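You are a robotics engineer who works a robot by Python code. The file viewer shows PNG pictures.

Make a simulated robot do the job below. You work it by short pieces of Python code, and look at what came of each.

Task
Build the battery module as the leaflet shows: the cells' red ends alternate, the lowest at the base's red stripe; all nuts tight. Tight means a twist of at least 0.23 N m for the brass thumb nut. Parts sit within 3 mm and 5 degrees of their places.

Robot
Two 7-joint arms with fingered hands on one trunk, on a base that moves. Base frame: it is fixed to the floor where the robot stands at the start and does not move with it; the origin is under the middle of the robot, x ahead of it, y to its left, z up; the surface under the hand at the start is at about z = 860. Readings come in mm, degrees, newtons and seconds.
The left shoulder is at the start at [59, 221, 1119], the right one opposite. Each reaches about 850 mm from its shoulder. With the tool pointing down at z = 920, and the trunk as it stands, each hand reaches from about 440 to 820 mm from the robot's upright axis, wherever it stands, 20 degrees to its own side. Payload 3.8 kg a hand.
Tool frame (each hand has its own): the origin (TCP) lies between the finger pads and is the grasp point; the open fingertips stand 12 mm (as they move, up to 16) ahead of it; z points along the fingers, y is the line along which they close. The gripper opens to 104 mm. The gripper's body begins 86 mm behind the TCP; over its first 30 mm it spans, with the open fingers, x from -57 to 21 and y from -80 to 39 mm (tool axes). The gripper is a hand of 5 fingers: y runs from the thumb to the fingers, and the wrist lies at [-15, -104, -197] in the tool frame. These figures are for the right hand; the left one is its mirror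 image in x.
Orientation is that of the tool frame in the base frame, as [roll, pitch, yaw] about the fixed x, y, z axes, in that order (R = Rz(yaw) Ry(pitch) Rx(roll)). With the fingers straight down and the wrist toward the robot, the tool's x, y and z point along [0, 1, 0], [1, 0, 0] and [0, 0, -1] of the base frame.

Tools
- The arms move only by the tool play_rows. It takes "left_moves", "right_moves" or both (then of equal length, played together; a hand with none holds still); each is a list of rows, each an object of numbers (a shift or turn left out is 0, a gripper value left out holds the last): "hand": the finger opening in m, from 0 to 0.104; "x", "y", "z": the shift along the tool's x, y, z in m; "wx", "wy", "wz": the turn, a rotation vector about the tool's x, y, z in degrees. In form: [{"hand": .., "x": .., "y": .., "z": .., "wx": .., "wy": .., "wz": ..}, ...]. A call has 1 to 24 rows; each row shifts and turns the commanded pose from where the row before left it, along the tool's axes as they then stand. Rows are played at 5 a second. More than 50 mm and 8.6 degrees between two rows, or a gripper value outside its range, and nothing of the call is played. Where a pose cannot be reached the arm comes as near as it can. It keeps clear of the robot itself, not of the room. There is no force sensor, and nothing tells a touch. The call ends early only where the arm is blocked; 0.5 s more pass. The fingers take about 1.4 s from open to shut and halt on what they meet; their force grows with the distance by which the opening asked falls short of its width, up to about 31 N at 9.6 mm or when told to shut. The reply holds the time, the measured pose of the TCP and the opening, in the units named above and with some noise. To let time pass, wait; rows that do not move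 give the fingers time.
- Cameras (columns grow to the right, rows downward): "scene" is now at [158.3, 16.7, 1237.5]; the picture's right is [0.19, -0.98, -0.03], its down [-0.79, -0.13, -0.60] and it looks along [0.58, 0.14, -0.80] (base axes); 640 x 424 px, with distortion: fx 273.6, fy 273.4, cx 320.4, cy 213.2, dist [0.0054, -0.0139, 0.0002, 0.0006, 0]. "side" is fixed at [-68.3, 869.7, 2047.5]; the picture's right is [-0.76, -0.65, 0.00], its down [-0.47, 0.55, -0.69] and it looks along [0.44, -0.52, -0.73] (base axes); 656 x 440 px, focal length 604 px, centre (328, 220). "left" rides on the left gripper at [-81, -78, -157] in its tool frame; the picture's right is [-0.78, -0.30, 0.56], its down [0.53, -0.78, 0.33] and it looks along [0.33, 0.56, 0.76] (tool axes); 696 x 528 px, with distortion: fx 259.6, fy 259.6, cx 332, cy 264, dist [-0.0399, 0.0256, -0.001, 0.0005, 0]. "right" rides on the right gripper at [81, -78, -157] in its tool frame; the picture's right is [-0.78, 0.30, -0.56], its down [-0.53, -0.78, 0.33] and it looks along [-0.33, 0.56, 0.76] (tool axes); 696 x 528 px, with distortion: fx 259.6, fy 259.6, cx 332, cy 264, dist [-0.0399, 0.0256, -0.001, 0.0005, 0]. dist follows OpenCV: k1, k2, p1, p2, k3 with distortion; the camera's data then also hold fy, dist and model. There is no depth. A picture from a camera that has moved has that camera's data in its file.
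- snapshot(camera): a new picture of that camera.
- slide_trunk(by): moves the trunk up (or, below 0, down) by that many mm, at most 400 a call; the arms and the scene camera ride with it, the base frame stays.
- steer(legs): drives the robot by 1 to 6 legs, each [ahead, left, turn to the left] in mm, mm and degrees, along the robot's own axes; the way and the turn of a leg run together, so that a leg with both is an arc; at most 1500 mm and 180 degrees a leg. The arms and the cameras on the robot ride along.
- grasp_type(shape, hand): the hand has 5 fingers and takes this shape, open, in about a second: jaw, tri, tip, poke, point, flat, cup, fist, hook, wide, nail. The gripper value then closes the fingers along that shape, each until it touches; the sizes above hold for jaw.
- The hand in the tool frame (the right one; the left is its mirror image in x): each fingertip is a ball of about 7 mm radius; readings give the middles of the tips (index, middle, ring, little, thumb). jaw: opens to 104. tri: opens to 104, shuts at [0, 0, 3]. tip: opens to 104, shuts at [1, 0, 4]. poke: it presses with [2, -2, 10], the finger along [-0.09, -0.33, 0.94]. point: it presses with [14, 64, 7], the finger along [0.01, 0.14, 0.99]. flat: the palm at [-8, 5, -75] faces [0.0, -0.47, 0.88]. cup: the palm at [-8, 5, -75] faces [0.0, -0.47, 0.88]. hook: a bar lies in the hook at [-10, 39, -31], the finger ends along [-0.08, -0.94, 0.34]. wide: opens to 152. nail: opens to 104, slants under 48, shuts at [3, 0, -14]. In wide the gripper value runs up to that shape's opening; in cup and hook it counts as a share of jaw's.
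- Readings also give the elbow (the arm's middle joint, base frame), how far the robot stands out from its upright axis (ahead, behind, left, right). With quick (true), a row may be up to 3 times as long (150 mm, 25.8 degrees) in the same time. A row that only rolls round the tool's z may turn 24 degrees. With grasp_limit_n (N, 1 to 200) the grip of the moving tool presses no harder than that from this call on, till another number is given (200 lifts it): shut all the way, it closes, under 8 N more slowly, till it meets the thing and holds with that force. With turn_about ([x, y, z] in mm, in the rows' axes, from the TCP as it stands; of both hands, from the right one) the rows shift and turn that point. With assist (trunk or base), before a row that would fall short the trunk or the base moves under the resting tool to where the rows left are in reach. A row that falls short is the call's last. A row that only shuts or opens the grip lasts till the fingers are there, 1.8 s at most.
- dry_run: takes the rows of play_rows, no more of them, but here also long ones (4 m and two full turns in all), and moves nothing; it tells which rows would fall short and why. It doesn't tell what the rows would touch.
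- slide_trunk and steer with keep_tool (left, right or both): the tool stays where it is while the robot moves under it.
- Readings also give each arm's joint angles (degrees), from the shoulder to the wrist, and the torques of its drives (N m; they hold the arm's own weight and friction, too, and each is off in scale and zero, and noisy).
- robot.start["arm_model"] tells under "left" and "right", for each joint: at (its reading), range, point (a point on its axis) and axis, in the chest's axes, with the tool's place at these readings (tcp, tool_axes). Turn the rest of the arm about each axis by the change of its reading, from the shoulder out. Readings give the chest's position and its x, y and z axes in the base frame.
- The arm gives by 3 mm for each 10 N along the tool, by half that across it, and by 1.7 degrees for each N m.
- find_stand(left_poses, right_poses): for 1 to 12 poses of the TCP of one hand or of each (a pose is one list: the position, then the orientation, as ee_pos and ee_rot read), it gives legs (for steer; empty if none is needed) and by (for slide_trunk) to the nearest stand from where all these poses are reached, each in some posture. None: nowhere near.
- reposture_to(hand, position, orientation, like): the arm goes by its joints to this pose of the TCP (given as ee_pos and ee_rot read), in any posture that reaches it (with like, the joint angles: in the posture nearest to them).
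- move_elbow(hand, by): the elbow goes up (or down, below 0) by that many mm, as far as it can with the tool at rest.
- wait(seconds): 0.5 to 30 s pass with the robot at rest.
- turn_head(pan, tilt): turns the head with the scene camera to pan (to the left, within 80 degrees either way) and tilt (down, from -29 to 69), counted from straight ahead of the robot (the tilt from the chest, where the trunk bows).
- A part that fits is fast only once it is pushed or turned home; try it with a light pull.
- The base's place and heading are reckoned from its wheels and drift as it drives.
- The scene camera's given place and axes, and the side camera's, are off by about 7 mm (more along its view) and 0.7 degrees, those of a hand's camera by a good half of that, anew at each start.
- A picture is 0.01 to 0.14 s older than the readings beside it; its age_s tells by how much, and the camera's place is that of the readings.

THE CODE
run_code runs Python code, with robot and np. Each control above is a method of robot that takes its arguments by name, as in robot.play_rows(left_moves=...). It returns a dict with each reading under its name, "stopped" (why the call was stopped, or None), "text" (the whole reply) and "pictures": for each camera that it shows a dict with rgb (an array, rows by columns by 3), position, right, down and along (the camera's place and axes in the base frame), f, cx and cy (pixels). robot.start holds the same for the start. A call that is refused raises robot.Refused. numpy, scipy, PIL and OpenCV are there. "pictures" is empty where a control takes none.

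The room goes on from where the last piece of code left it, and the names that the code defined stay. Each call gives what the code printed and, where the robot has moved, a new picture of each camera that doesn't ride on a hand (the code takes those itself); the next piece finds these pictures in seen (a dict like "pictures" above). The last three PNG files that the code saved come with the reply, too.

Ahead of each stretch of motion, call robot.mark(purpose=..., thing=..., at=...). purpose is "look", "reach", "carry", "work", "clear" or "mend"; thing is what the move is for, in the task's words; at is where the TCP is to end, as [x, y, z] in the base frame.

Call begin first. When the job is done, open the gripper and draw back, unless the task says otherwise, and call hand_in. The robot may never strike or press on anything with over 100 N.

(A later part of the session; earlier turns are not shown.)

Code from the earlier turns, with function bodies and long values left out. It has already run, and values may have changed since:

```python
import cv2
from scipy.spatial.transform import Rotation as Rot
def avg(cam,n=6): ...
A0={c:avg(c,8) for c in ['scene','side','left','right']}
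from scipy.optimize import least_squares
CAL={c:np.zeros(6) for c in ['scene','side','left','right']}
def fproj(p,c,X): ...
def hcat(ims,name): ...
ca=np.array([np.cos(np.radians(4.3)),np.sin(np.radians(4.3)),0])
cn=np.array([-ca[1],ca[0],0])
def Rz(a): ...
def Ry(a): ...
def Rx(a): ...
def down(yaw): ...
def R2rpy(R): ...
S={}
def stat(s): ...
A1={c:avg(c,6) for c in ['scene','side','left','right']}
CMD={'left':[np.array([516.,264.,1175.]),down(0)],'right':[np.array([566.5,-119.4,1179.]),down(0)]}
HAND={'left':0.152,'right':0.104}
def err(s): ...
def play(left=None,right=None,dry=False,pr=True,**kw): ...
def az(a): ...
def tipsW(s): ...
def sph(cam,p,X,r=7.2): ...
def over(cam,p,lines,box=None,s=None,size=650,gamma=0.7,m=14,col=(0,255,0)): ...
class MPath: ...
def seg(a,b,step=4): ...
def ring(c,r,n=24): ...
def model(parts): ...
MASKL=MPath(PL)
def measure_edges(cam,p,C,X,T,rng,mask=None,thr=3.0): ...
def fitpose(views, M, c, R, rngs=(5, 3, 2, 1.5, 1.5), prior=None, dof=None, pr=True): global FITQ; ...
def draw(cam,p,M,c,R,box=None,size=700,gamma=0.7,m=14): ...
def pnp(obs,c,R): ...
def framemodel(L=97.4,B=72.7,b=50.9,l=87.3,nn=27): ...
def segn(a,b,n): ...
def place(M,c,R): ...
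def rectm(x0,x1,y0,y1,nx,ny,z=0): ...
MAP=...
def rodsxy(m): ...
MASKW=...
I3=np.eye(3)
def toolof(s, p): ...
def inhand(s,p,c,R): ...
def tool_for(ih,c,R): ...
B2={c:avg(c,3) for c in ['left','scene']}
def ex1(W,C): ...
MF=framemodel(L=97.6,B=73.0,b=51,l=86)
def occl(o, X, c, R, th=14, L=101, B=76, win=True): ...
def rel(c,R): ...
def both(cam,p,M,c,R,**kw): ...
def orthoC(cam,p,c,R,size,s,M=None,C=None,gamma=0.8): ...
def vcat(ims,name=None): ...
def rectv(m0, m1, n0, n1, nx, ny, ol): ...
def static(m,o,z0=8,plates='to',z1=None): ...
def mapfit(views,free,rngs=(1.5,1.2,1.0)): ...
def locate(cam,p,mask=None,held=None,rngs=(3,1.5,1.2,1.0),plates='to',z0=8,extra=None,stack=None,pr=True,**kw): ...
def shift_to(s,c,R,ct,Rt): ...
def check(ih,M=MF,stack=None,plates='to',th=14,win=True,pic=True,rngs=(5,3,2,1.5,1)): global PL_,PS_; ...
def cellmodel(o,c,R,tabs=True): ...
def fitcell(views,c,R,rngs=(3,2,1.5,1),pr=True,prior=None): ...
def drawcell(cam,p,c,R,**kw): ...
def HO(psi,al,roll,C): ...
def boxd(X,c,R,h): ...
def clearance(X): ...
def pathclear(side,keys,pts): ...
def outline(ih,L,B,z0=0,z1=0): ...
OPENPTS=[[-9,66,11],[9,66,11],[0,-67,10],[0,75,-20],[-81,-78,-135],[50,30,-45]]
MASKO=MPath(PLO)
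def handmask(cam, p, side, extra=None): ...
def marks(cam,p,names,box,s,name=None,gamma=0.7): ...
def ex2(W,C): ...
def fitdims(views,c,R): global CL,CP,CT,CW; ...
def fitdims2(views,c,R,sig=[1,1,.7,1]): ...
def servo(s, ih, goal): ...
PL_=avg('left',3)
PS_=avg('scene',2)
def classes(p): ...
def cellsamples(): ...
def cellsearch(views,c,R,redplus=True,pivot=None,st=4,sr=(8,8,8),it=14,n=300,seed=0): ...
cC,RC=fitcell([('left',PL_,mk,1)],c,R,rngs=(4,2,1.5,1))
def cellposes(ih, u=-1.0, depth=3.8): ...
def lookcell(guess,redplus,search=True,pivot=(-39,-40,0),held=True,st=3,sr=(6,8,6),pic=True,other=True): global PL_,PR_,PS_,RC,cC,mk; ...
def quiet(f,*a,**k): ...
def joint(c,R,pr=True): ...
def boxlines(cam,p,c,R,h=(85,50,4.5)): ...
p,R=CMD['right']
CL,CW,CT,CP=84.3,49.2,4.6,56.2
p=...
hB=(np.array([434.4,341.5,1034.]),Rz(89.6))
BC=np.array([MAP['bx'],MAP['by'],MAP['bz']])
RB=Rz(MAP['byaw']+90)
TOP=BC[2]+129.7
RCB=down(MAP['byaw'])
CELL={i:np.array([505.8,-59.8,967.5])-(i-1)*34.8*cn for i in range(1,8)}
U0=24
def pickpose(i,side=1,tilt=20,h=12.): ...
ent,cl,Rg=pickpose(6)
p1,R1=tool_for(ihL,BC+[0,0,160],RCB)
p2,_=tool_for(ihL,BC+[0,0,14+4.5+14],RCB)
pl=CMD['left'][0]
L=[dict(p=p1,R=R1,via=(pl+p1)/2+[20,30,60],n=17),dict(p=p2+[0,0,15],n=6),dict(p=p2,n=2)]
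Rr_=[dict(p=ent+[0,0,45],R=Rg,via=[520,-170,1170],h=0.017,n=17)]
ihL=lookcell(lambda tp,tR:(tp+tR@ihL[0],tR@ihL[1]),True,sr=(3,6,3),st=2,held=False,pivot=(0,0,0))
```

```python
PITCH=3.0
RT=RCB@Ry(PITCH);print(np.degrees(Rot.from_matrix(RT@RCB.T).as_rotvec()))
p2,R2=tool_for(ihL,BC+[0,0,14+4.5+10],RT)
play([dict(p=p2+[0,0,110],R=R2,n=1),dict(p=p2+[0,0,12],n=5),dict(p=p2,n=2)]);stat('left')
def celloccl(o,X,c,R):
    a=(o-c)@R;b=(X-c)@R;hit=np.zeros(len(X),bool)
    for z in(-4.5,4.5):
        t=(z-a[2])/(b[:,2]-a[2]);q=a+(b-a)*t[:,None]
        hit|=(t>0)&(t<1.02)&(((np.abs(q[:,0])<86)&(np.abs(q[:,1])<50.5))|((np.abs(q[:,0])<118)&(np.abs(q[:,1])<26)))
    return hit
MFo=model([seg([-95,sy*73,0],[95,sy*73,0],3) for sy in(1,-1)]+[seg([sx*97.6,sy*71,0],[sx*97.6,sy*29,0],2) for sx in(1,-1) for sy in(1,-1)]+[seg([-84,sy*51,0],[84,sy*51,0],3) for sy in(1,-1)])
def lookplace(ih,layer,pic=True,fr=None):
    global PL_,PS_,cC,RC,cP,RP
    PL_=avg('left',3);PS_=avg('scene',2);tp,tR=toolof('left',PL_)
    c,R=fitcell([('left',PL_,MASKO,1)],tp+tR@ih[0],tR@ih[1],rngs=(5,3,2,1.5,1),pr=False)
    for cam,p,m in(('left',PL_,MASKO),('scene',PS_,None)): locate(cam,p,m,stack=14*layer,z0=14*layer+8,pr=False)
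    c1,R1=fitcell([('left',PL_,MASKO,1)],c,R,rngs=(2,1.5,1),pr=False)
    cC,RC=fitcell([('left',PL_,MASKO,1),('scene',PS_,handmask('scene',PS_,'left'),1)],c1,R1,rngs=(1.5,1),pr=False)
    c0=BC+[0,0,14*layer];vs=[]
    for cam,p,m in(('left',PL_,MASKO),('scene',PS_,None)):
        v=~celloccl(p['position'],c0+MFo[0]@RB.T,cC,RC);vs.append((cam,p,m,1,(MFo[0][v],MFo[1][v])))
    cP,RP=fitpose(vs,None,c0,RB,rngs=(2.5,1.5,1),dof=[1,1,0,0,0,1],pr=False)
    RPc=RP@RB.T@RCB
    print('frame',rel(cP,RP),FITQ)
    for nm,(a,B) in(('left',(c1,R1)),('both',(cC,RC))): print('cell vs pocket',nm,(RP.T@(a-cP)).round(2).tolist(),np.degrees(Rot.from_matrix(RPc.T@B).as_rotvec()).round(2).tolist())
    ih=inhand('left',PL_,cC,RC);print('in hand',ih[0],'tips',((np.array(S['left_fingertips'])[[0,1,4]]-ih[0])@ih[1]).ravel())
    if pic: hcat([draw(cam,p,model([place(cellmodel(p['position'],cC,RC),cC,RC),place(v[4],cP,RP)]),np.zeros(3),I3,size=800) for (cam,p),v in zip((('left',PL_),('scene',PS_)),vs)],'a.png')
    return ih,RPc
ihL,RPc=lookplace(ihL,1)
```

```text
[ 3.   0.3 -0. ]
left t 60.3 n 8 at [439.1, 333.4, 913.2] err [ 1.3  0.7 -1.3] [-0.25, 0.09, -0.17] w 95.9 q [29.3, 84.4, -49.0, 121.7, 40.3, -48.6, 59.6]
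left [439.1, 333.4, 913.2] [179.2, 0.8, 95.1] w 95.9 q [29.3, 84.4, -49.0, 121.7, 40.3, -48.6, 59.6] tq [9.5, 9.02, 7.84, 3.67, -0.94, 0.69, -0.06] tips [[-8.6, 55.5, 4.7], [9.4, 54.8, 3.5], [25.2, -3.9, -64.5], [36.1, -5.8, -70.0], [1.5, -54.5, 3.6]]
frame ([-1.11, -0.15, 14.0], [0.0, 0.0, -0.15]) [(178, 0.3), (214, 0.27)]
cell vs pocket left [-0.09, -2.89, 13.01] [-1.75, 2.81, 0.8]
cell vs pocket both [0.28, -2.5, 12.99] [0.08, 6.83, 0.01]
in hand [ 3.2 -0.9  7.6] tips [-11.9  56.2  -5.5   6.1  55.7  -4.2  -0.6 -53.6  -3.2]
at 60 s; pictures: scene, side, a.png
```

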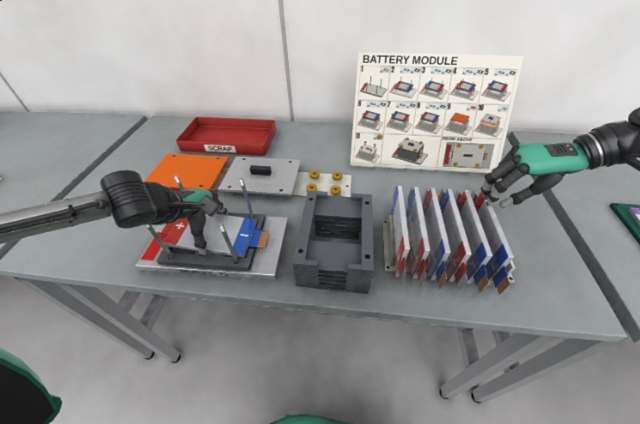

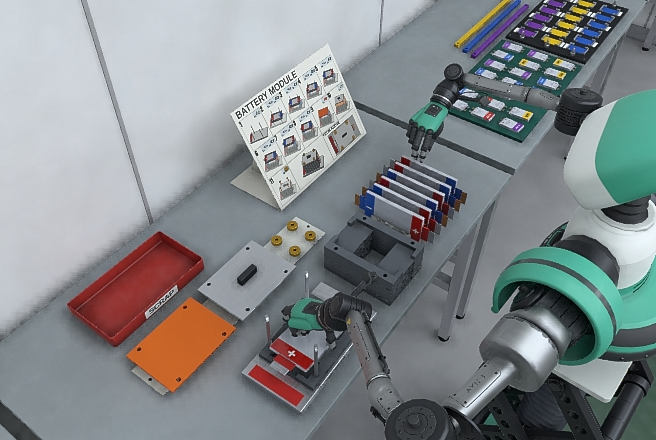

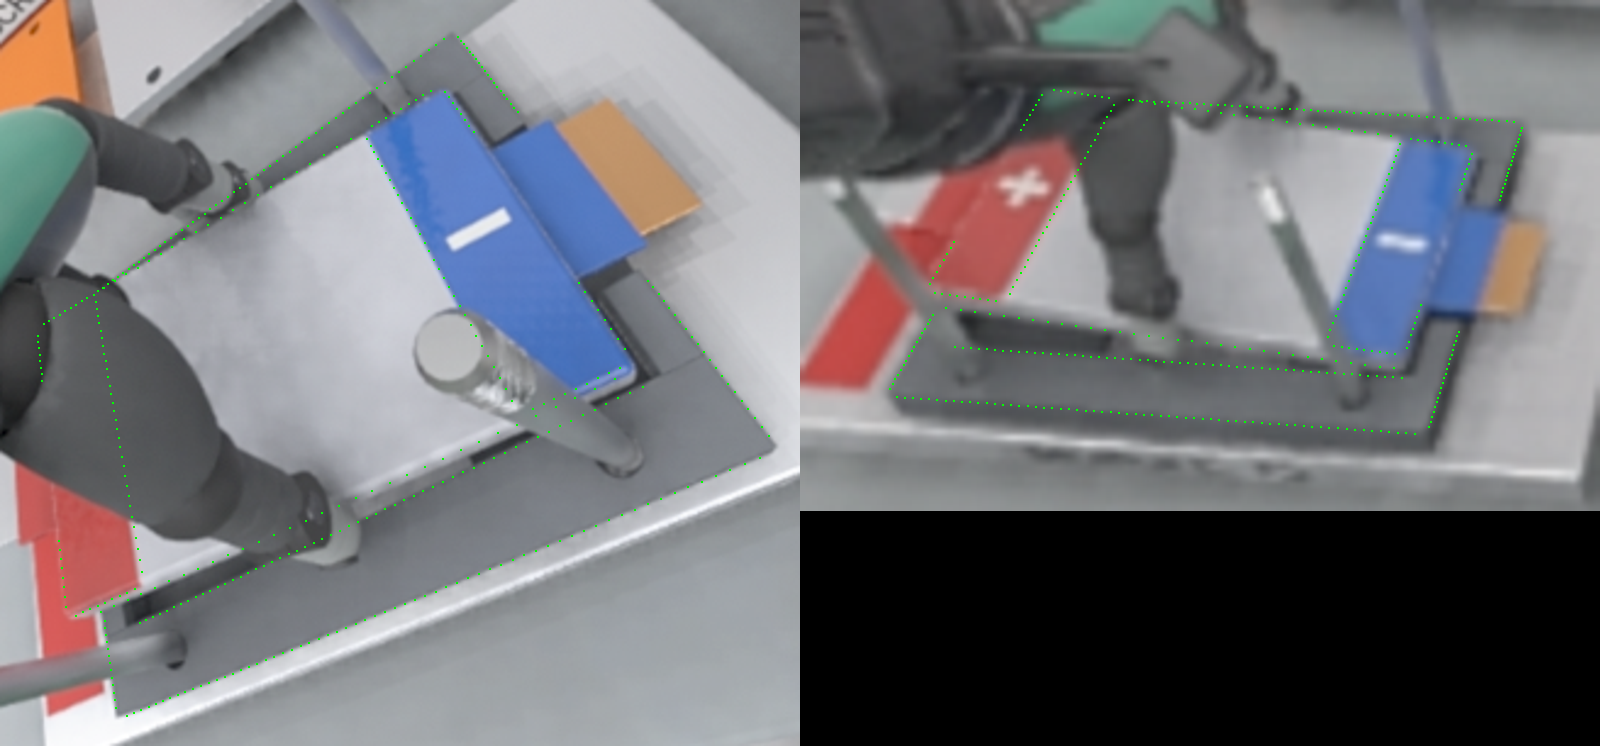

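```python
def rodmask(cam,p,base,z0=0):
    m=MPath();m.m[:]=base.m if base is not None else 0
    for q in rodsxy(MAP):
        for z in np.arange(z0,131,4):
            X=q+[0,0,z]
            if (X-p['position'])@p['along']>15 and ((q-BC)@RB)[1]>0: cv2.fillPoly(m.m,[np.clip(np.round(sph(cam,p,X,5.2)),-999,1999).astype(np.int32)],1)
    return m
def cellmodel(o,c,R,tabs=True):
    ol=(o-c)@R;z=CT*np.sign(ol[2]);ps=[]
    for sx in(1,-1):
        ps+=[seg([sx*CP,-CW+2,z],[sx*CP,CW-2,z],3)]
        for sy in(1,-1):
            ps+=[seg([sx*(CP+2),sy*CW,z if sy*ol[1]<CW else z*0.85],[sx*(CL-2),sy*CW,z if sy*ol[1]<CW else z*0.85],2.5),seg([sx*CL,sy*26,z],[sx*CL,sy*(CW-2),z],2.5)]
    for sy in(1,-1):
        if sy*ol[1]<CW: ps+=[seg([-CP+2,sy*CW,z],[CP-2,sy*CW,z],5)]
        else: ps+=[seg([-CL+2,sy*CW,-z*0.85],[CL-2,sy*CW,-z*0.85],5)]
    return model(ps)
ml=rodmask('left',PL_,MASKO,14);ms=rodmask('scene',PS_,handmask('scene',PS_,'left'),14)
c,R=cellsearch([('left',PL_,ml,1),('scene',PS_,ms,0.7)],cC,RC,True,st=1.5,sr=(2,3,1.5))
def rep(nm,a,B): print(nm,(RP.T@(a-cP)).round(2).tolist(),np.degrees(Rot.from_matrix(RPc.T@B).as_rotvec()).round(2).tolist(),FITQ)
c1,R1=fitcell([('left',PL_,ml,1)],c,R,rngs=(3,2,1.5,1),pr=False);rep('left',c1,R1)
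c2,R2=fitcell([('scene',PS_,ms,1)],c,R,rngs=(2,1.5,1),pr=False);rep('scene',c2,R2)
cC,RC=fitcell([('left',PL_,ml,1),('scene',PS_,ms,1)],c1,R1,rngs=(2,1.5,1),pr=False);rep('both',cC,RC)
print(PL_['age_s'],PS_['age_s'])
hcat([drawcell('left',PL_,c1,R1,size=900),drawcell('scene',PS_,c1,R1,size=700)],'a.png')
```

```text
search score 1.363 [ 0.1 -0.1  0.8  1.4  0.3 -0. ]
left [0.34, -2.95, 11.42] [-0.18, 8.42, -0.34] [(89, 0.22)]
scene [-1.08, 0.76, 16.68] [0.68, 6.22, 0.95] [(128, 0.14)]
both [0.41, -2.15, 13.3] [1.53, 7.01, -0.11] [(97, 0.29), (130, 0.31)]
0.046 0.027
at 60 s; pictures: a.png
```

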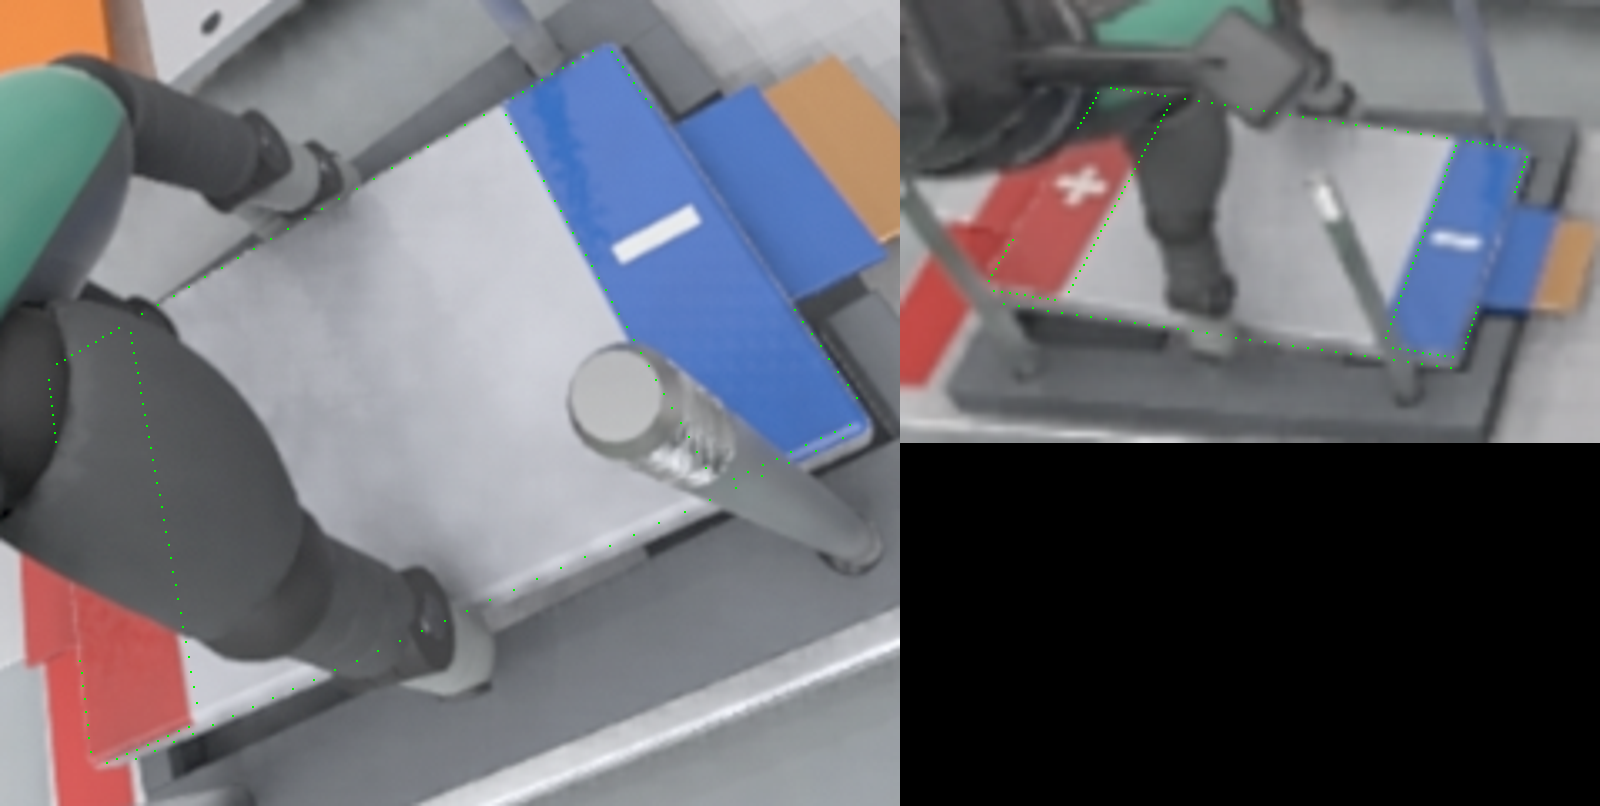

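```python
def fields(p):
    if 'fld' not in p:
        a=cv2.GaussianBlur(p['rgb'].astype(np.float32),(0,0),0.5);r_,g_,b_=a[...,0],a[...,1],a[...,2]
        p['fld']=np.dstack([r_-(g_+b_)/2,b_-r_,a.mean(2)]).astype(np.float32)
    return p['fld']
def cellmodel2(o,c,R,redplus):
    # points, inward normals, channel (0 red,1 blue,2 brightness)
    ol=(o-c)@R;z=CT*np.sign(ol[2]);X=[];N=[];K=[]
    def ad(a,b,n,k,st=2.5):
        q=seg(a,b,st)[0];X.append(q);N.append(np.tile(n,(len(q),1)));K.append(np.full(len(q),k))
    for sx in(1,-1):
        k=0 if (sx==1)==redplus else 1
        ad([sx*CP,-CW+2,z],[sx*CP,CW-2,z],[sx,0,0],k)
        for sy in(1,-1):
            if sy*ol[1]<CW+5: ad([sx*(CP+2),sy*CW,z],[sx*(CL-2),sy*CW,z],[0,-sy,0],k,1.7)
            else: ad([sx*(CP+2),sy*CW,z],[sx*(CL-2),sy*CW,z],[0,-sy,0],k,5)
            ad([sx*CL,sy*29,z],[sx*CL,sy*(CW-2),z],[-sx,0,0],k,2 if sx*ol[0]<CL+5 else 5)
            ad([sx*63,sy*2.5,z],[sx*67,sy*2.5,z],[0,sy,0],k,1.3);ad([sx*74,sy*2.5,z],[sx*78,sy*2.5,z],[0,sy,0],k,1.3)
            ad([sx*(SG+sy*9),-1.5,z],[sx*(SG+sy*9),1.5,z],[sx*sy,0,0],k,0.75)
    for sy in(1,-1):
        if sy*ol[1]<CW: ad([-CP+2,sy*(CW-.2),z*.9],[CP-2,sy*(CW-.2),z*.9],[0,-sy,0],2,5)
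    return np.vstack(X),np.vstack(N).astype(float),np.concatenate(K)
SG=70.5
def measure_pol(cam,p,C,X,N,K,nz,rng,mask):
    uv=fproj(p,C,X);T=np.cross(N,nz);t=fproj(p,C,X+0.3*T)-uv;t/=np.linalg.norm(t,axis=1,keepdims=True)+1e-9;nrm=np.c_[-t[:,1],t[:,0]]
    nrm*=np.sign(((fproj(p,C,X+0.3*N)-uv)*nrm).sum(1))[:,None]
    h,w=p['rgb'].shape[:2];ok=(uv[:,0]>rng+2)&(uv[:,0]<w-rng-3)&(uv[:,1]>rng+2)&(uv[:,1]<h-rng-3)
    if mask is not None: ok&=~mask.contains_points(uv)
    ks=np.arange(-rng-1,rng+1.01,0.25);Q=np.clip(uv[:,None]+ks[None,:,None]*nrm[:,None],-99,999).astype(np.float32)
    ar=np.arange(len(X));pr=cv2.remap(fields(p),Q[...,0],Q[...,1],cv2.INTER_CUBIC)[ar,:,K]
    g=pr[:,4:]-pr[:,:-4];g=np.where((K==2)[:,None],np.abs(g),g);kk=ks[2:-2]
    pk=np.zeros_like(g,bool);pk[:,1:-1]=(g[:,1:-1]>=g[:,:-2])&(g[:,1:-1]>g[:,2:])
    sc=np.where(pk&(g>np.where(K==2,5,10)[:,None]),np.abs(g)*np.exp(-0.5*(kk/rng)**2),0);i=np.clip(sc.argmax(1),1,g.shape[1]-2);ok&=sc.max(1)>0
    den=g[ar,i-1]-2*g[ar,i]+g[ar,i+1];off=kk[i]+0.25*np.clip(0.5*(g[ar,i-1]-g[ar,i+1])/np.where(np.abs(den)<1e-6,-1e-6,den),-1,1)
    return ok,uv+off[:,None]*nrm,nrm
REDPLUS=True
def fitcell(views,c,R,rngs=(5,3,2,1.5),pr=True,prior=None):
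    global FITQ
    c=np.array(c,float)
    for rng in rngs:
        rng=max(rng,1.5);D=[]
        for cam,p,mask,wt in views:
            X,N,K=cellmodel2(p['position'],c,R,REDPLUS);C=p.get('C',CAL[cam])
            ok,uv,nr=measure_pol(cam,p,C,c+X@R.T,N@R.T,K,R[:,2],rng,mask);D.append((p,C,X[ok],uv[ok],nr[ok],wt))
        for it in range(3):
            def g(x):
                R2=Rot.from_rotvec(np.radians(x[3:])).as_matrix()@R
                return np.concatenate([wt*((fproj(p,C,c+x[:3]+X@R2.T)-uv)*nr).sum(1) for p,C,X,uv,nr,wt in D])
            w=1/np.sqrt(1+(g(np.zeros(6))/(0.5*rng/(it+1)))**2)
            x=least_squares(lambda x:np.r_[w*g(x),1e-2*x,prior(c+x[:3],Rot.from_rotvec(np.radians(x[3:])).as_matrix()@R) if prior else []],np.zeros(6),method='lm').x
            c=c+x[:3];R=Rot.from_rotvec(np.radians(x[3:])).as_matrix()@R
    FITQ=[(len(X),float(np.median(np.abs(((fproj(p,C,c+X@R.T)-uv)*nr).sum(1))).round(2))) for p,C,X,uv,nr,wt in D]
    if pr: print('fit',FITQ,'c',c.round(2).tolist(),'rpy',R2rpy(R).round(2).tolist())
    return c,R
def drawcell(cam,p,c,R,**kw): X,N,K=cellmodel2(p['position'],c,R,True);return draw(cam,p,(X,N),c,R,**kw)
c1,R1=fitcell([('left',PL_,ml,1)],c,R,rngs=(7,5,3,2,1.5),pr=False);rep('left',c1,R1)
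c2,R2=fitcell([('scene',PS_,ms,1)],c,R,rngs=(3,2,1.5),pr=False);rep('scene',c2,R2)
cC,RC=fitcell([('left',PL_,ml,1),('scene',PS_,ms,1)],c1,R1,rngs=(3,2,1.5),pr=False);rep('both',cC,RC)
hcat([drawcell('left',PL_,c1,R1,size=900),drawcell('scene',PS_,c1,R1,size=700)],'a.png')
orthoC('left',PL_,c1-R1@[0,0,CT],R1,(250,130),5.5,cellmodel2(PL_['position'],c1,R1,True)).save('b.png')
```

```text
left [0.38, -2.02, 13.47] [0.05, 7.42, 0.7] [(99, 0.19)]
scene [0.34, -0.94, 14.43] [0.37, 6.82, 0.72] [(129, 0.22)]
both [0.35, -1.56, 13.92] [0.16, 7.18, 0.66] [(99, 0.2), (129, 0.24)]
at 60 s; pictures: a.png, b.png
```

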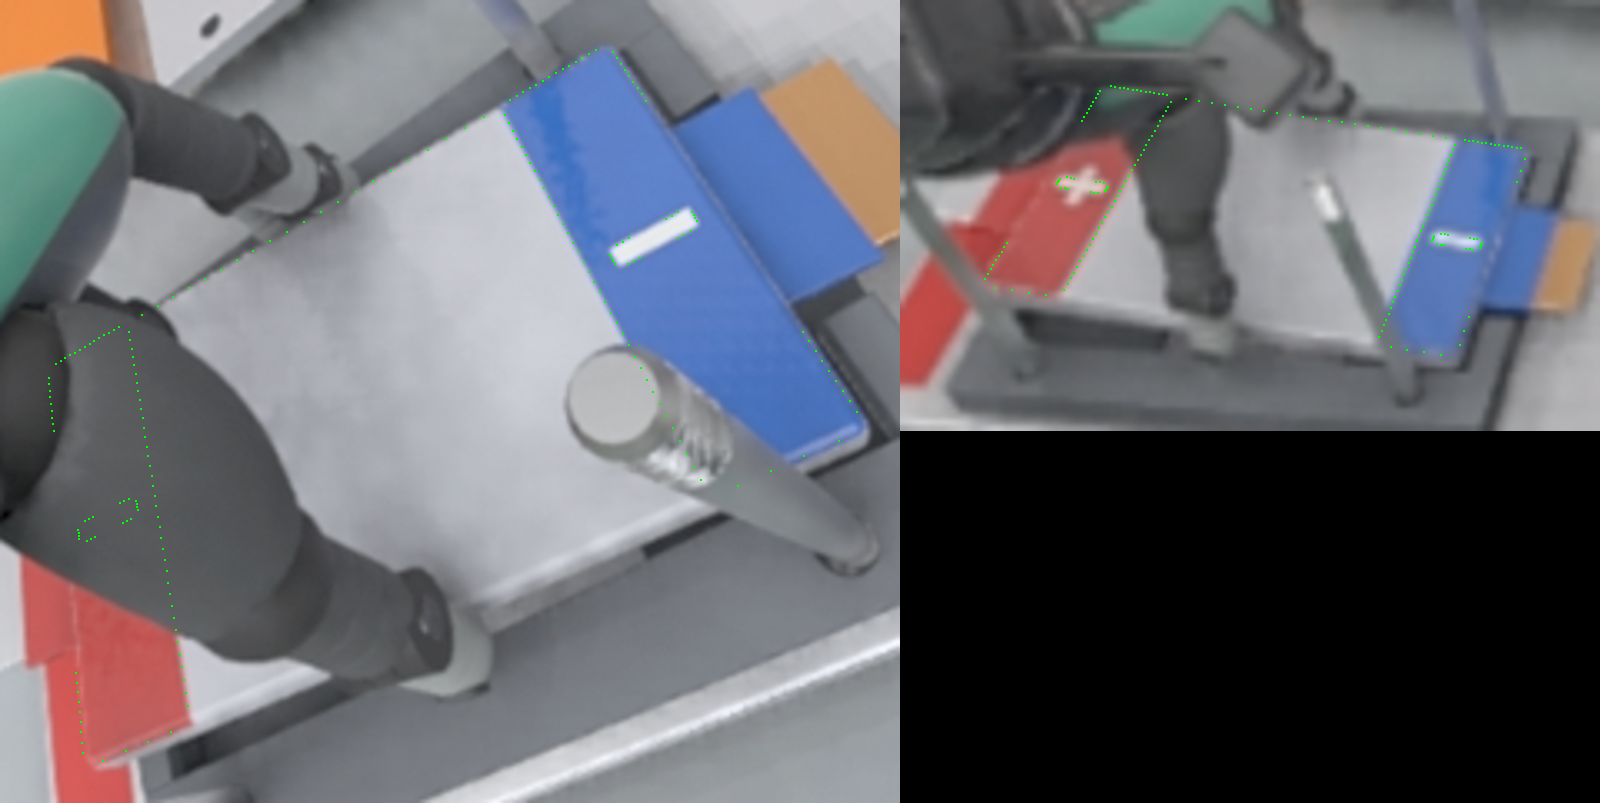

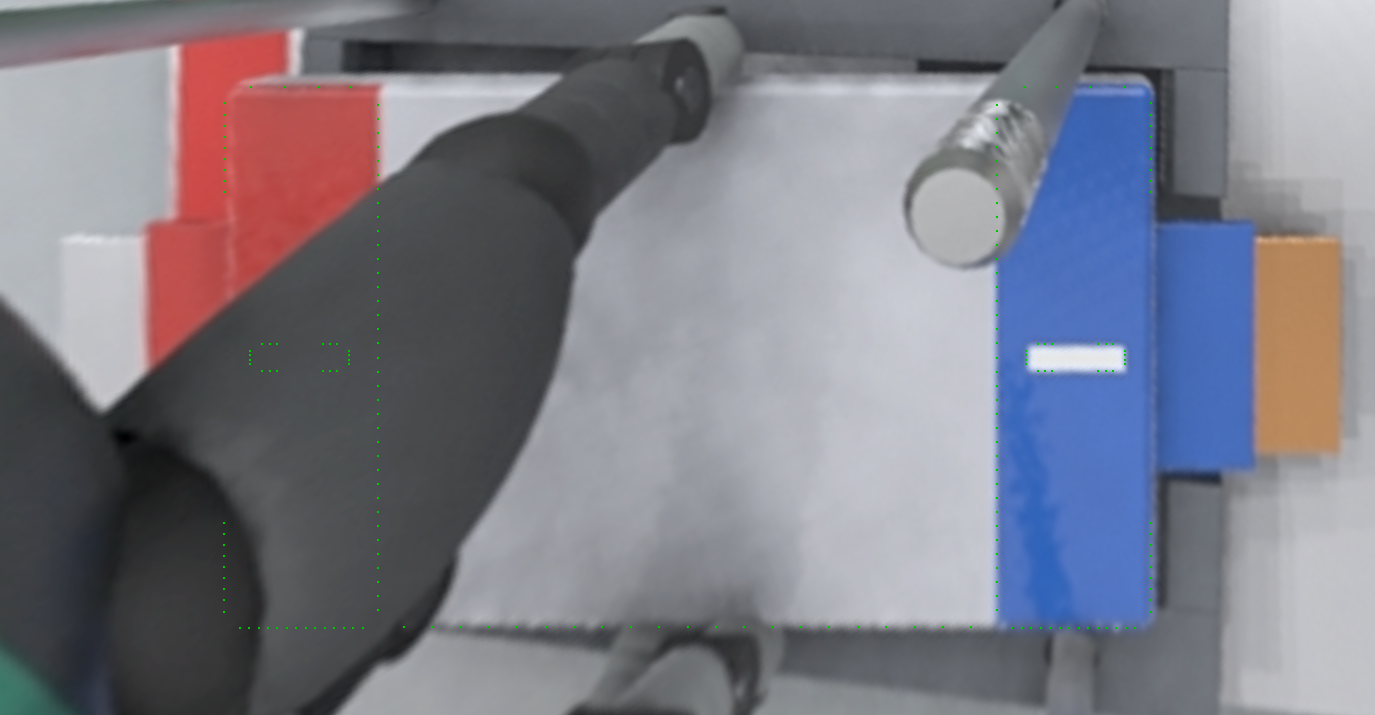

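```python
def lookplace(ih,layer,pic=True,search=False):
    global PL_,PS_,cC,RC,cP,RP,RPc
    PL_=avg('left',3);PS_=avg('scene',2);tp,tR=toolof('left',PL_)
    ml=rodmask('left',PL_,MASKO,14*layer);ms=rodmask('scene',PS_,handmask('scene',PS_,'left'),14*layer)
    for cam,p,m in(('left',PL_,MASKO),('scene',PS_,None)): locate(cam,p,m,stack=14*layer,z0=14*layer+8,pr=False)
    c,R=ih if isinstance(ih,list) else (tp+tR@ih[0],tR@ih[1])
    if search: c,R=cellsearch([('left',PL_,ml,1),('scene',PS_,ms,0.7)],c,R,REDPLUS,st=2,sr=(2,4,2))
    c1,R1=fitcell([('left',PL_,ml,1)],c,R,rngs=(9,6,4,2,1.5),pr=False);q1=FITQ
    cC,RC=fitcell([('left',PL_,ml,1),('scene',PS_,ms,1)],c1,R1,rngs=(2.5,1.5),pr=False);q2=FITQ
    c0=BC+[0,0,14*layer];vs=[]
    for cam,p,m in(('left',PL_,ml),('scene',PS_,ms)):
        v=~celloccl(p['position'],c0+MFo[0]@RB.T,cC,RC)&((np.abs(MFo[0][:,1])>52)|(np.abs(MFo[0][:,0])>90)|(cam=='left'));vs.append((cam,p,m,1,(MFo[0][v],MFo[1][v])))
    cP,RP=fitpose(vs,None,c0,RB,rngs=(2.5,1.5,1),dof=[1,1,0,0,0,1],pr=False)
    RPc=RP@RB.T@RCB
    print('frame',rel(cP,RP),FITQ)
    for nm,(a,B),q in(('left',(c1,R1),q1),('both',(cC,RC),q2)): print('cell vs pocket',nm,(RP.T@(a-cP)).round(2).tolist(),np.degrees(Rot.from_matrix(RPc.T@B).as_rotvec()).round(2).tolist(),q)
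    ih=inhand('left',PL_,cC,RC);print('in hand',ih[0],'tips',((np.array(S['left_fingertips'])[[0,1,4]]-ih[0])@ih[1]).ravel())
    if pic: hcat([draw(cam,p,model([place(cellmodel2(p['position'],cC,RC,True)[:2],cC,RC),place(v[4],cP,RP)]),np.zeros(3),I3,size=sz) for (cam,p,sz),v in zip((('left',PL_,850),('scene',PS_,600)),vs)],'a.png')
    return ih
p,R=shift_to('left',cC,RC,cP+RP@[0.3,0,5.5],RPc@Ry(6.0))
p0=CMD['left'][0]
play([dict(p=[p[0],p[1],p0[2]-2],R=R,n=2),dict(p=p,n=2)]);stat('left')
ihL=lookplace(inhand('left',PL_,cC,RC),1)
```

```text
left t 62.1 n 4 at [436.9, 332.7, 906.9] err [0.7 0.1 0.8] [0.08, -0.38, -0.0] w 96.2 q [28.1, 84.5, -49.6, 121.6, 38.1, -47.1, 62.3]
left [436.9, 332.7, 906.9] [178.5, 1.7, 95.9] w 96.2 q [28.1, 84.5, -49.6, 121.6, 38.1, -47.1, 62.3] tq [9.5, 9.36, 7.94, 3.78, -0.95, 0.56, 0.0] tips [[-7.5, 55.9, 4.5], [9.4, 56.4, 3.5], [25.2, -3.9, -64.5], [36.1, -5.8, -70.0], [-0.6, -54.6, 3.1]]
frame ([-0.84, -0.14, 14.0], [0.0, 0.0, 0.14]) [(162, 0.24), (143, 0.3)]
cell vs pocket left [-0.08, -0.45, 5.93] [-1.16, 6.09, -0.77] [(93, 0.26)]
cell vs pocket both [-0.07, -0.25, 6.14] [-0.79, 5.45, -0.6] [(93, 0.26), (131, 0.21)]
in hand [ 2.8 -1.3  6.9] tips [-10.7  57.   -4.3   6.2  57.7  -3.2  -2.1 -53.4  -3.6]
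at 62 s; pictures: scene, side, a.png
```

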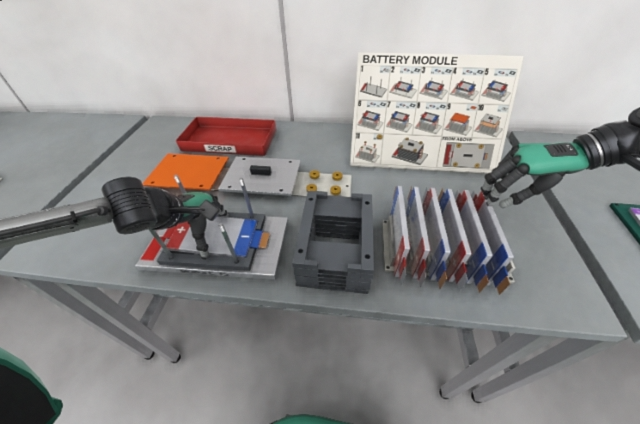

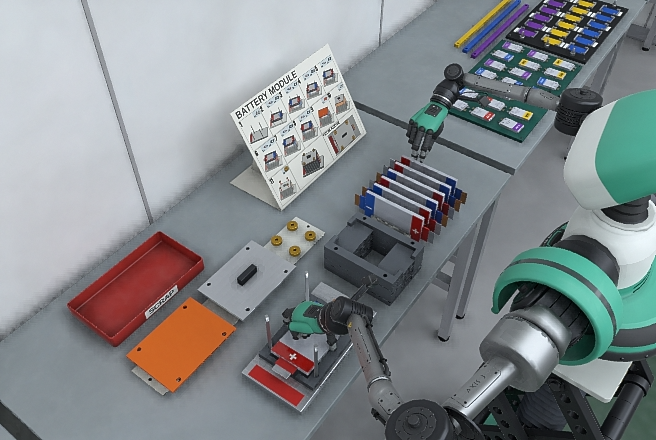

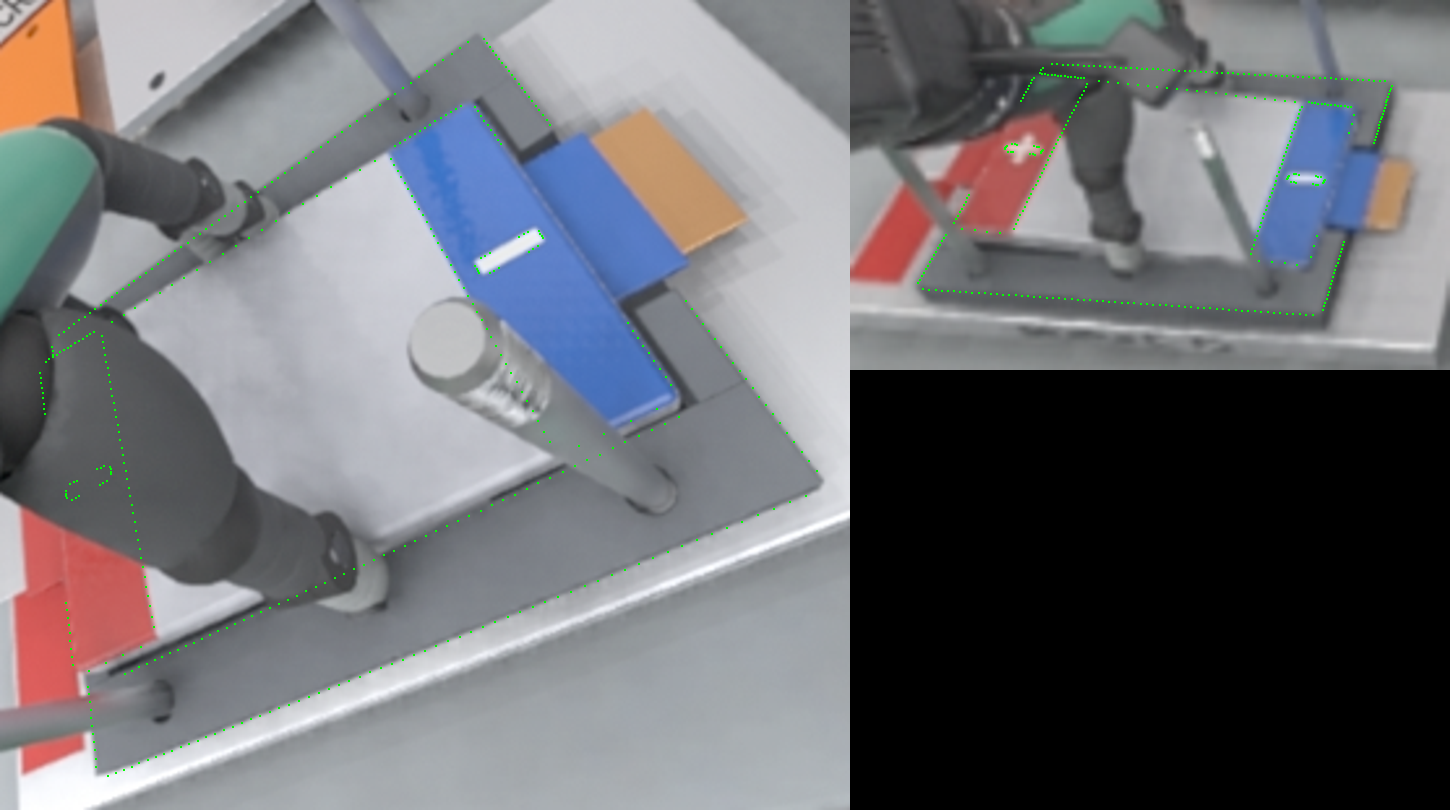

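```python
p,R=CMD['left'];p=p+RP@[-0.6,0.2,-1.5];R=R@Rz(0.4)
play([dict(p=p,R=R,n=1)])
robot.mark(purpose='clear',thing='cell',at=(p+[0,0,15]).round().tolist())
HAND['left']=0.092
play([dict(h=0.104,n=3),dict(n=1),dict(p=p+[0,0,15],n=2)]);stat('left')
_=lookplace([cP+[0,0,-6.5],RPc],1)
```

```text
left t 62.9 n 1 at [436.9, 332.7, 905.4] err [0.8 0.7 0.8] [0.16, -0.36, -0.1] w 95.7 q [28.1, 84.3, -49.6, 121.4, 38.1, -46.8, 61.8]
left t 69.7 n 6 at [436.4, 330.7, 920.4] err [ 0.3 -1.3  0.8] [0.15, -0.26, -0.1] w 102.7 q [29.0, 85.7, -48.6, 122.8, 40.6, -47.7, 60.9]
left [436.4, 330.7, 920.4] [178.6, 1.6, 95.4] w 102.7 q [29.0, 85.7, -48.6, 122.8, 40.6, -47.7, 60.9] tq [8.33, 8.7, 6.36, 3.17, -0.69, 0.34, -0.08] tips [[-8.0, 55.2, 4.0], [8.6, 58.2, 4.3], [25.5, -6.4, -57.4], [35.7, -7.9, -63.0], [-0.3, -60.0, 2.2]]
frame ([-0.88, 0.08, 14.0], [0.0, 0.0, 0.09]) [(182, 0.25), (164, 0.37)]
cell vs pocket left [-0.26, -1.66, -5.35] [-0.74, 0.51, -0.35] [(109, 0.2)]
cell vs pocket both [-0.33, -1.38, -4.75] [-0.56, 0.19, -0.23] [(109, 0.19), (142, 0.2)]
in hand [ 4.5 -0.1 31.2] tips [-12.5  54.7 -28.3   4.   58.  -27.5  -2.8 -60.4 -28.3]
at 70 s; pictures: scene, side, a.png
```

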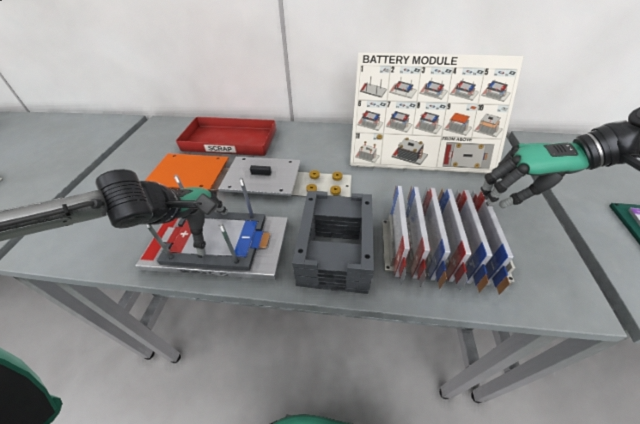

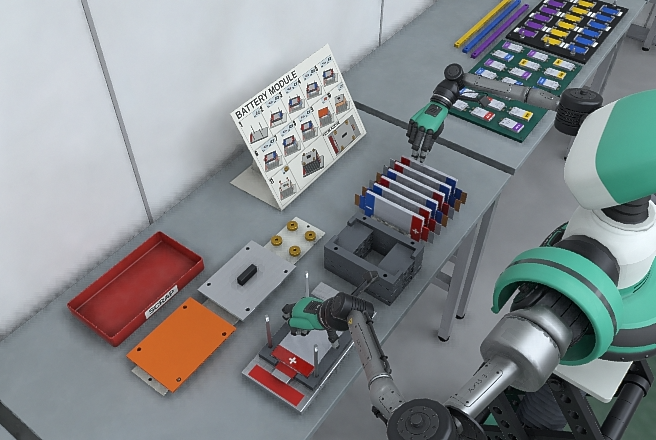

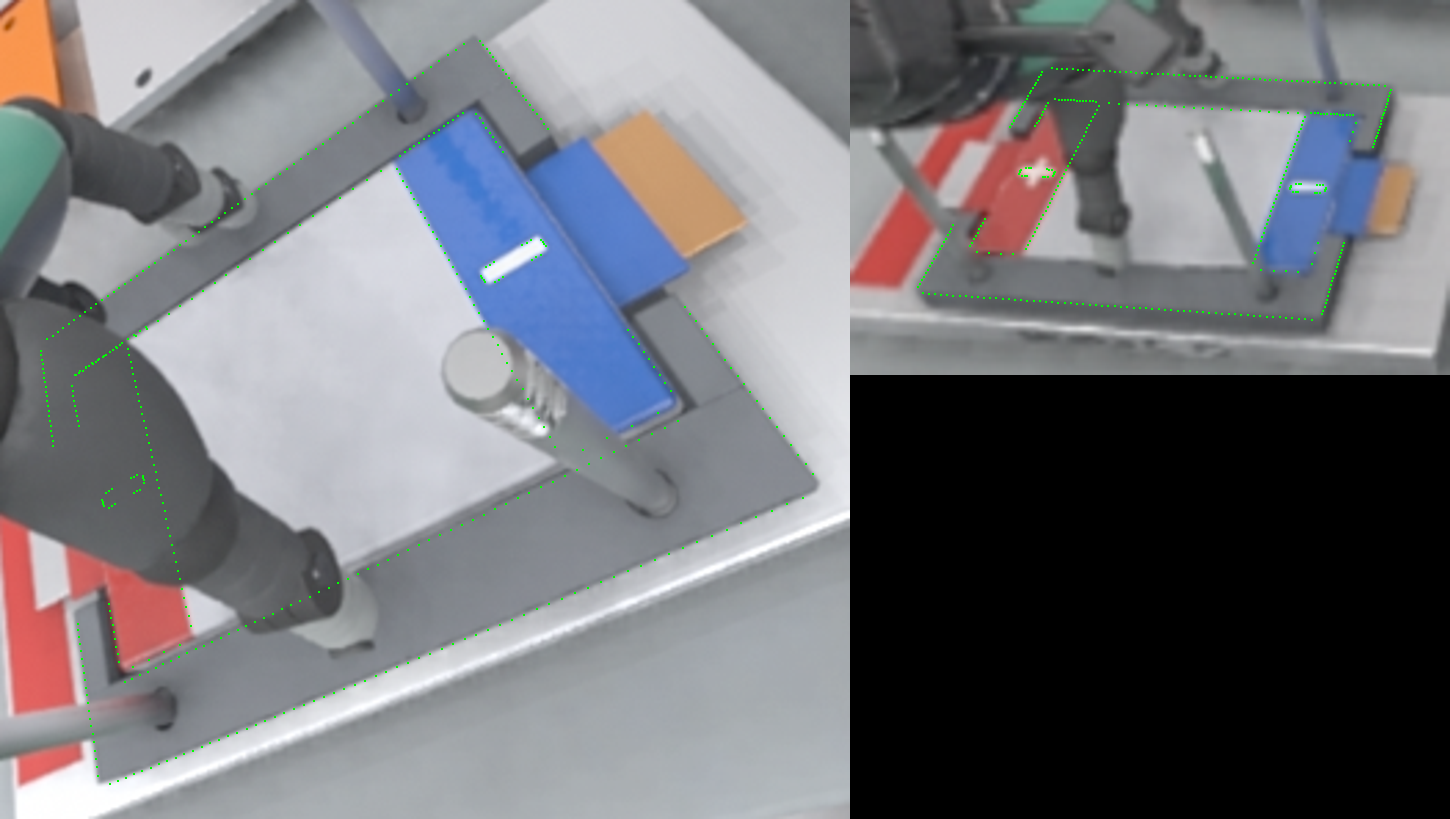

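```python
def findframe(n):
    c0=np.array([470.5,67.7,862.3+14*n]);p=avg('scene',3)
    c,R=fitpose([('scene',p,None,1)],MF,c0,Rz(4.2),rngs=(3,2,1.5,1),dof=[1,1,0,0,0,1]);return c,R2rpy(R)[2],p
def to_rail(c,yaw,pre=5):
    R=down(yaw-90)@Rx(pre);g=c+62*az(yaw-90)+[0,0,-7]-R@[0,0,3.3]
    pl=CMD['left'][0];up_=np.array([pl[0],pl[1],max(pl[2],TOP+22)]);hov=g+[0,0,0];hov[2]=max(g[2]+35,985)
    L=[dict(p=up_,h=0.07,v=32),dict(p=hov,R=R,via=(up_+hov)/2+[0,-30,75],h=0.038,n=13),dict(p=g+[0,0,10],v=30),dict(p=g,n=1)]
    return L,g,R
fcn,fy,p_=findframe(6);NSTACK=6
L,g,Rs=to_rail(fcn,fy);pathclear('left',L[:2],OPENPTS)
robot.mark(purpose='reach',thing='frame',at=g.round().tolist())
play(L);stat('left')
PL_=avg('left',2);c,R=fitpose([('left',PL_,MASKL,1)],MF,fcn,Rz(fy));ih=inhand('left',PL_,c,R);print(ih[0],R2rpy(ih[1]))
hcat([draw('left',PL_,MF,c,R),draw('scene',p_,MF,fcn,Rz(fy),size=500)],'a.png')
```

```text
fit [(359, 0.15)] c [470.53, 68.01, 946.3] rpy [0.0, 0.0, 4.77]
left {'rods': (24, 5), 'stack': (32, 16), 'rack': (-2, 16), 'module': (43, 0)}
left t 74.2 n 20 at [476.0, 6.7, 941.5] err [ 0.3  0.8 -1.1] [-0.3, -0.02, -0.17] w 38.7 q [58.2, 26.8, -59.6, 88.6, 77.0, -74.0, -35.8]
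left [476.0, 6.7, 941.5] [-175.3, 0.0, 4.6] w 38.7 q [58.2, 26.8, -59.6, 88.6, 77.0, -74.0, -35.8] tq [15.13, 0.95, 6.22, 5.73, 0.12, 0.55, -0.09] tips [[-7.5, 26.2, 4.4], [8.2, 27.2, 3.4], [25.0, -6.4, -54.9], [37.3, -7.6, -60.9], [0.6, -27.6, 3.6]]
fit [(167, 0.13)] c [471.34, 69.42, 947.14] rpy [0.15, -0.07, 4.57]
[  0.9 -63.6   1.5] [175.3   0.1  -0.1]
at 74 s; pictures: scene, side, a.png
```

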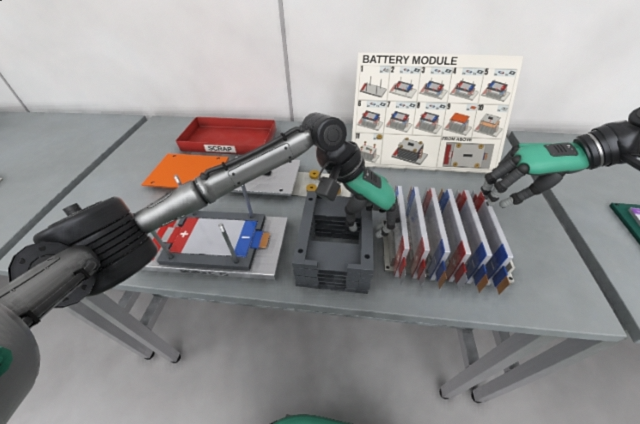

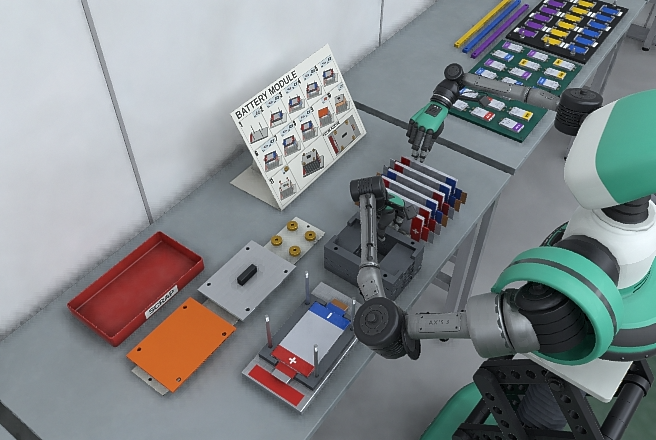

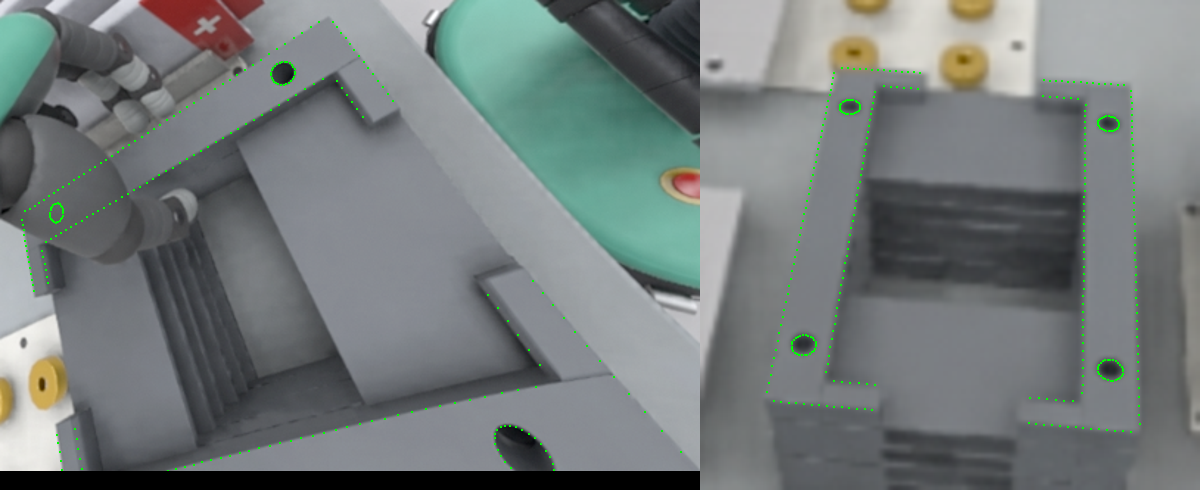

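```python
play([dict(h=0.0,n=1)],grasp_limit_n=18);stat('left')
robot.mark(purpose='carry',thing='frame',at=[499,341,1024])
play([dict(p=g+[0,0,5],n=1),dict(p=g+[0,0,45],n=3)]);stat('left')
def holdfit(ih,M=MF,mask=MASKL,starts=((0,0,0),(4,0,0),(-4,0,0),(0,0,5),(0,0,-5),(0,4,0),(0,-4,0)),pic=None):
    global PL_
    PL_=pic or avg('left',2);tp,tR=toolof('left',PL_);best=None
    for st in starts:
        dR=tR@Rot.from_rotvec(np.radians(st)).as_matrix()
        c,R=fitpose([('left',PL_,mask,1)],M,tp+dR@ih[0],dR@ih[1],rngs=(9,6,4,2,1.5,1),pr=False);q=FITQ[0];sc=q[0]/(0.25+q[1])
        if best is None or sc>best[0]: best=(sc,c,R,q)
        if q[0]>150 and q[1]<0.2: break
    _,c,R,q=best;ih=inhand('left',PL_,c,R);print('held',q,ih[0],R2rpy(ih[1]),'world rpy',R2rpy(R));return c,R,ih
c,R,ih=holdfit(ih);draw('left',PL_,MF,c,R).save('a.png')
```

```text
left t 76.6 n 1 at [476.2, 7.0, 941.7] err [ 0.5  1.1 -0.9] [-0.4, -0.03, -0.17] w 16.8 q [58.1, 26.9, -59.5, 88.6, 77.1, -73.9, -35.9]
left [476.2, 7.0, 941.7] [-175.4, 0.0, 4.6] w 16.8 q [58.1, 26.9, -59.5, 88.6, 77.1, -73.9, -35.9] tq [14.95, 1.62, 5.93, 5.13, -0.07, 0.19, -0.14] tips [[-8.1, 15.5, 4.8], [8.6, 15.1, 3.1], [25.2, -5.6, -64.3], [36.0, -6.6, -70.1], [-0.6, -16.2, 3.2]]
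left t 77.8 n 4 at [475.6, 6.5, 989.0] err [-0.1  0.6  1.4] [-0.2, -0.02, -0.07] w 16.5 q [61.7, 26.8, -57.4, 90.7, 78.9, -78.5, -32.8]
left [475.6, 6.5, 989.0] [-175.2, 0.0, 4.7] w 16.5 q [61.7, 26.8, -57.4, 90.7, 78.9, -78.5, -32.8] tq [16.61, 0.78, 6.96, 5.56, 0.21, 0.48, -0.06] tips [[-8.1, 15.5, 4.8], [8.6, 15.1, 3.1], [25.4, -3.3, -66.1], [37.3, -5.5, -69.8], [-0.7, -17.5, 3.2]]
held (166, 0.18) [  0.7 -65.4   5.6] [172.    0.7  -0.3] world rpy [-3.2 -0.7  4.9]
at 78 s; pictures: scene, side, a.png
```

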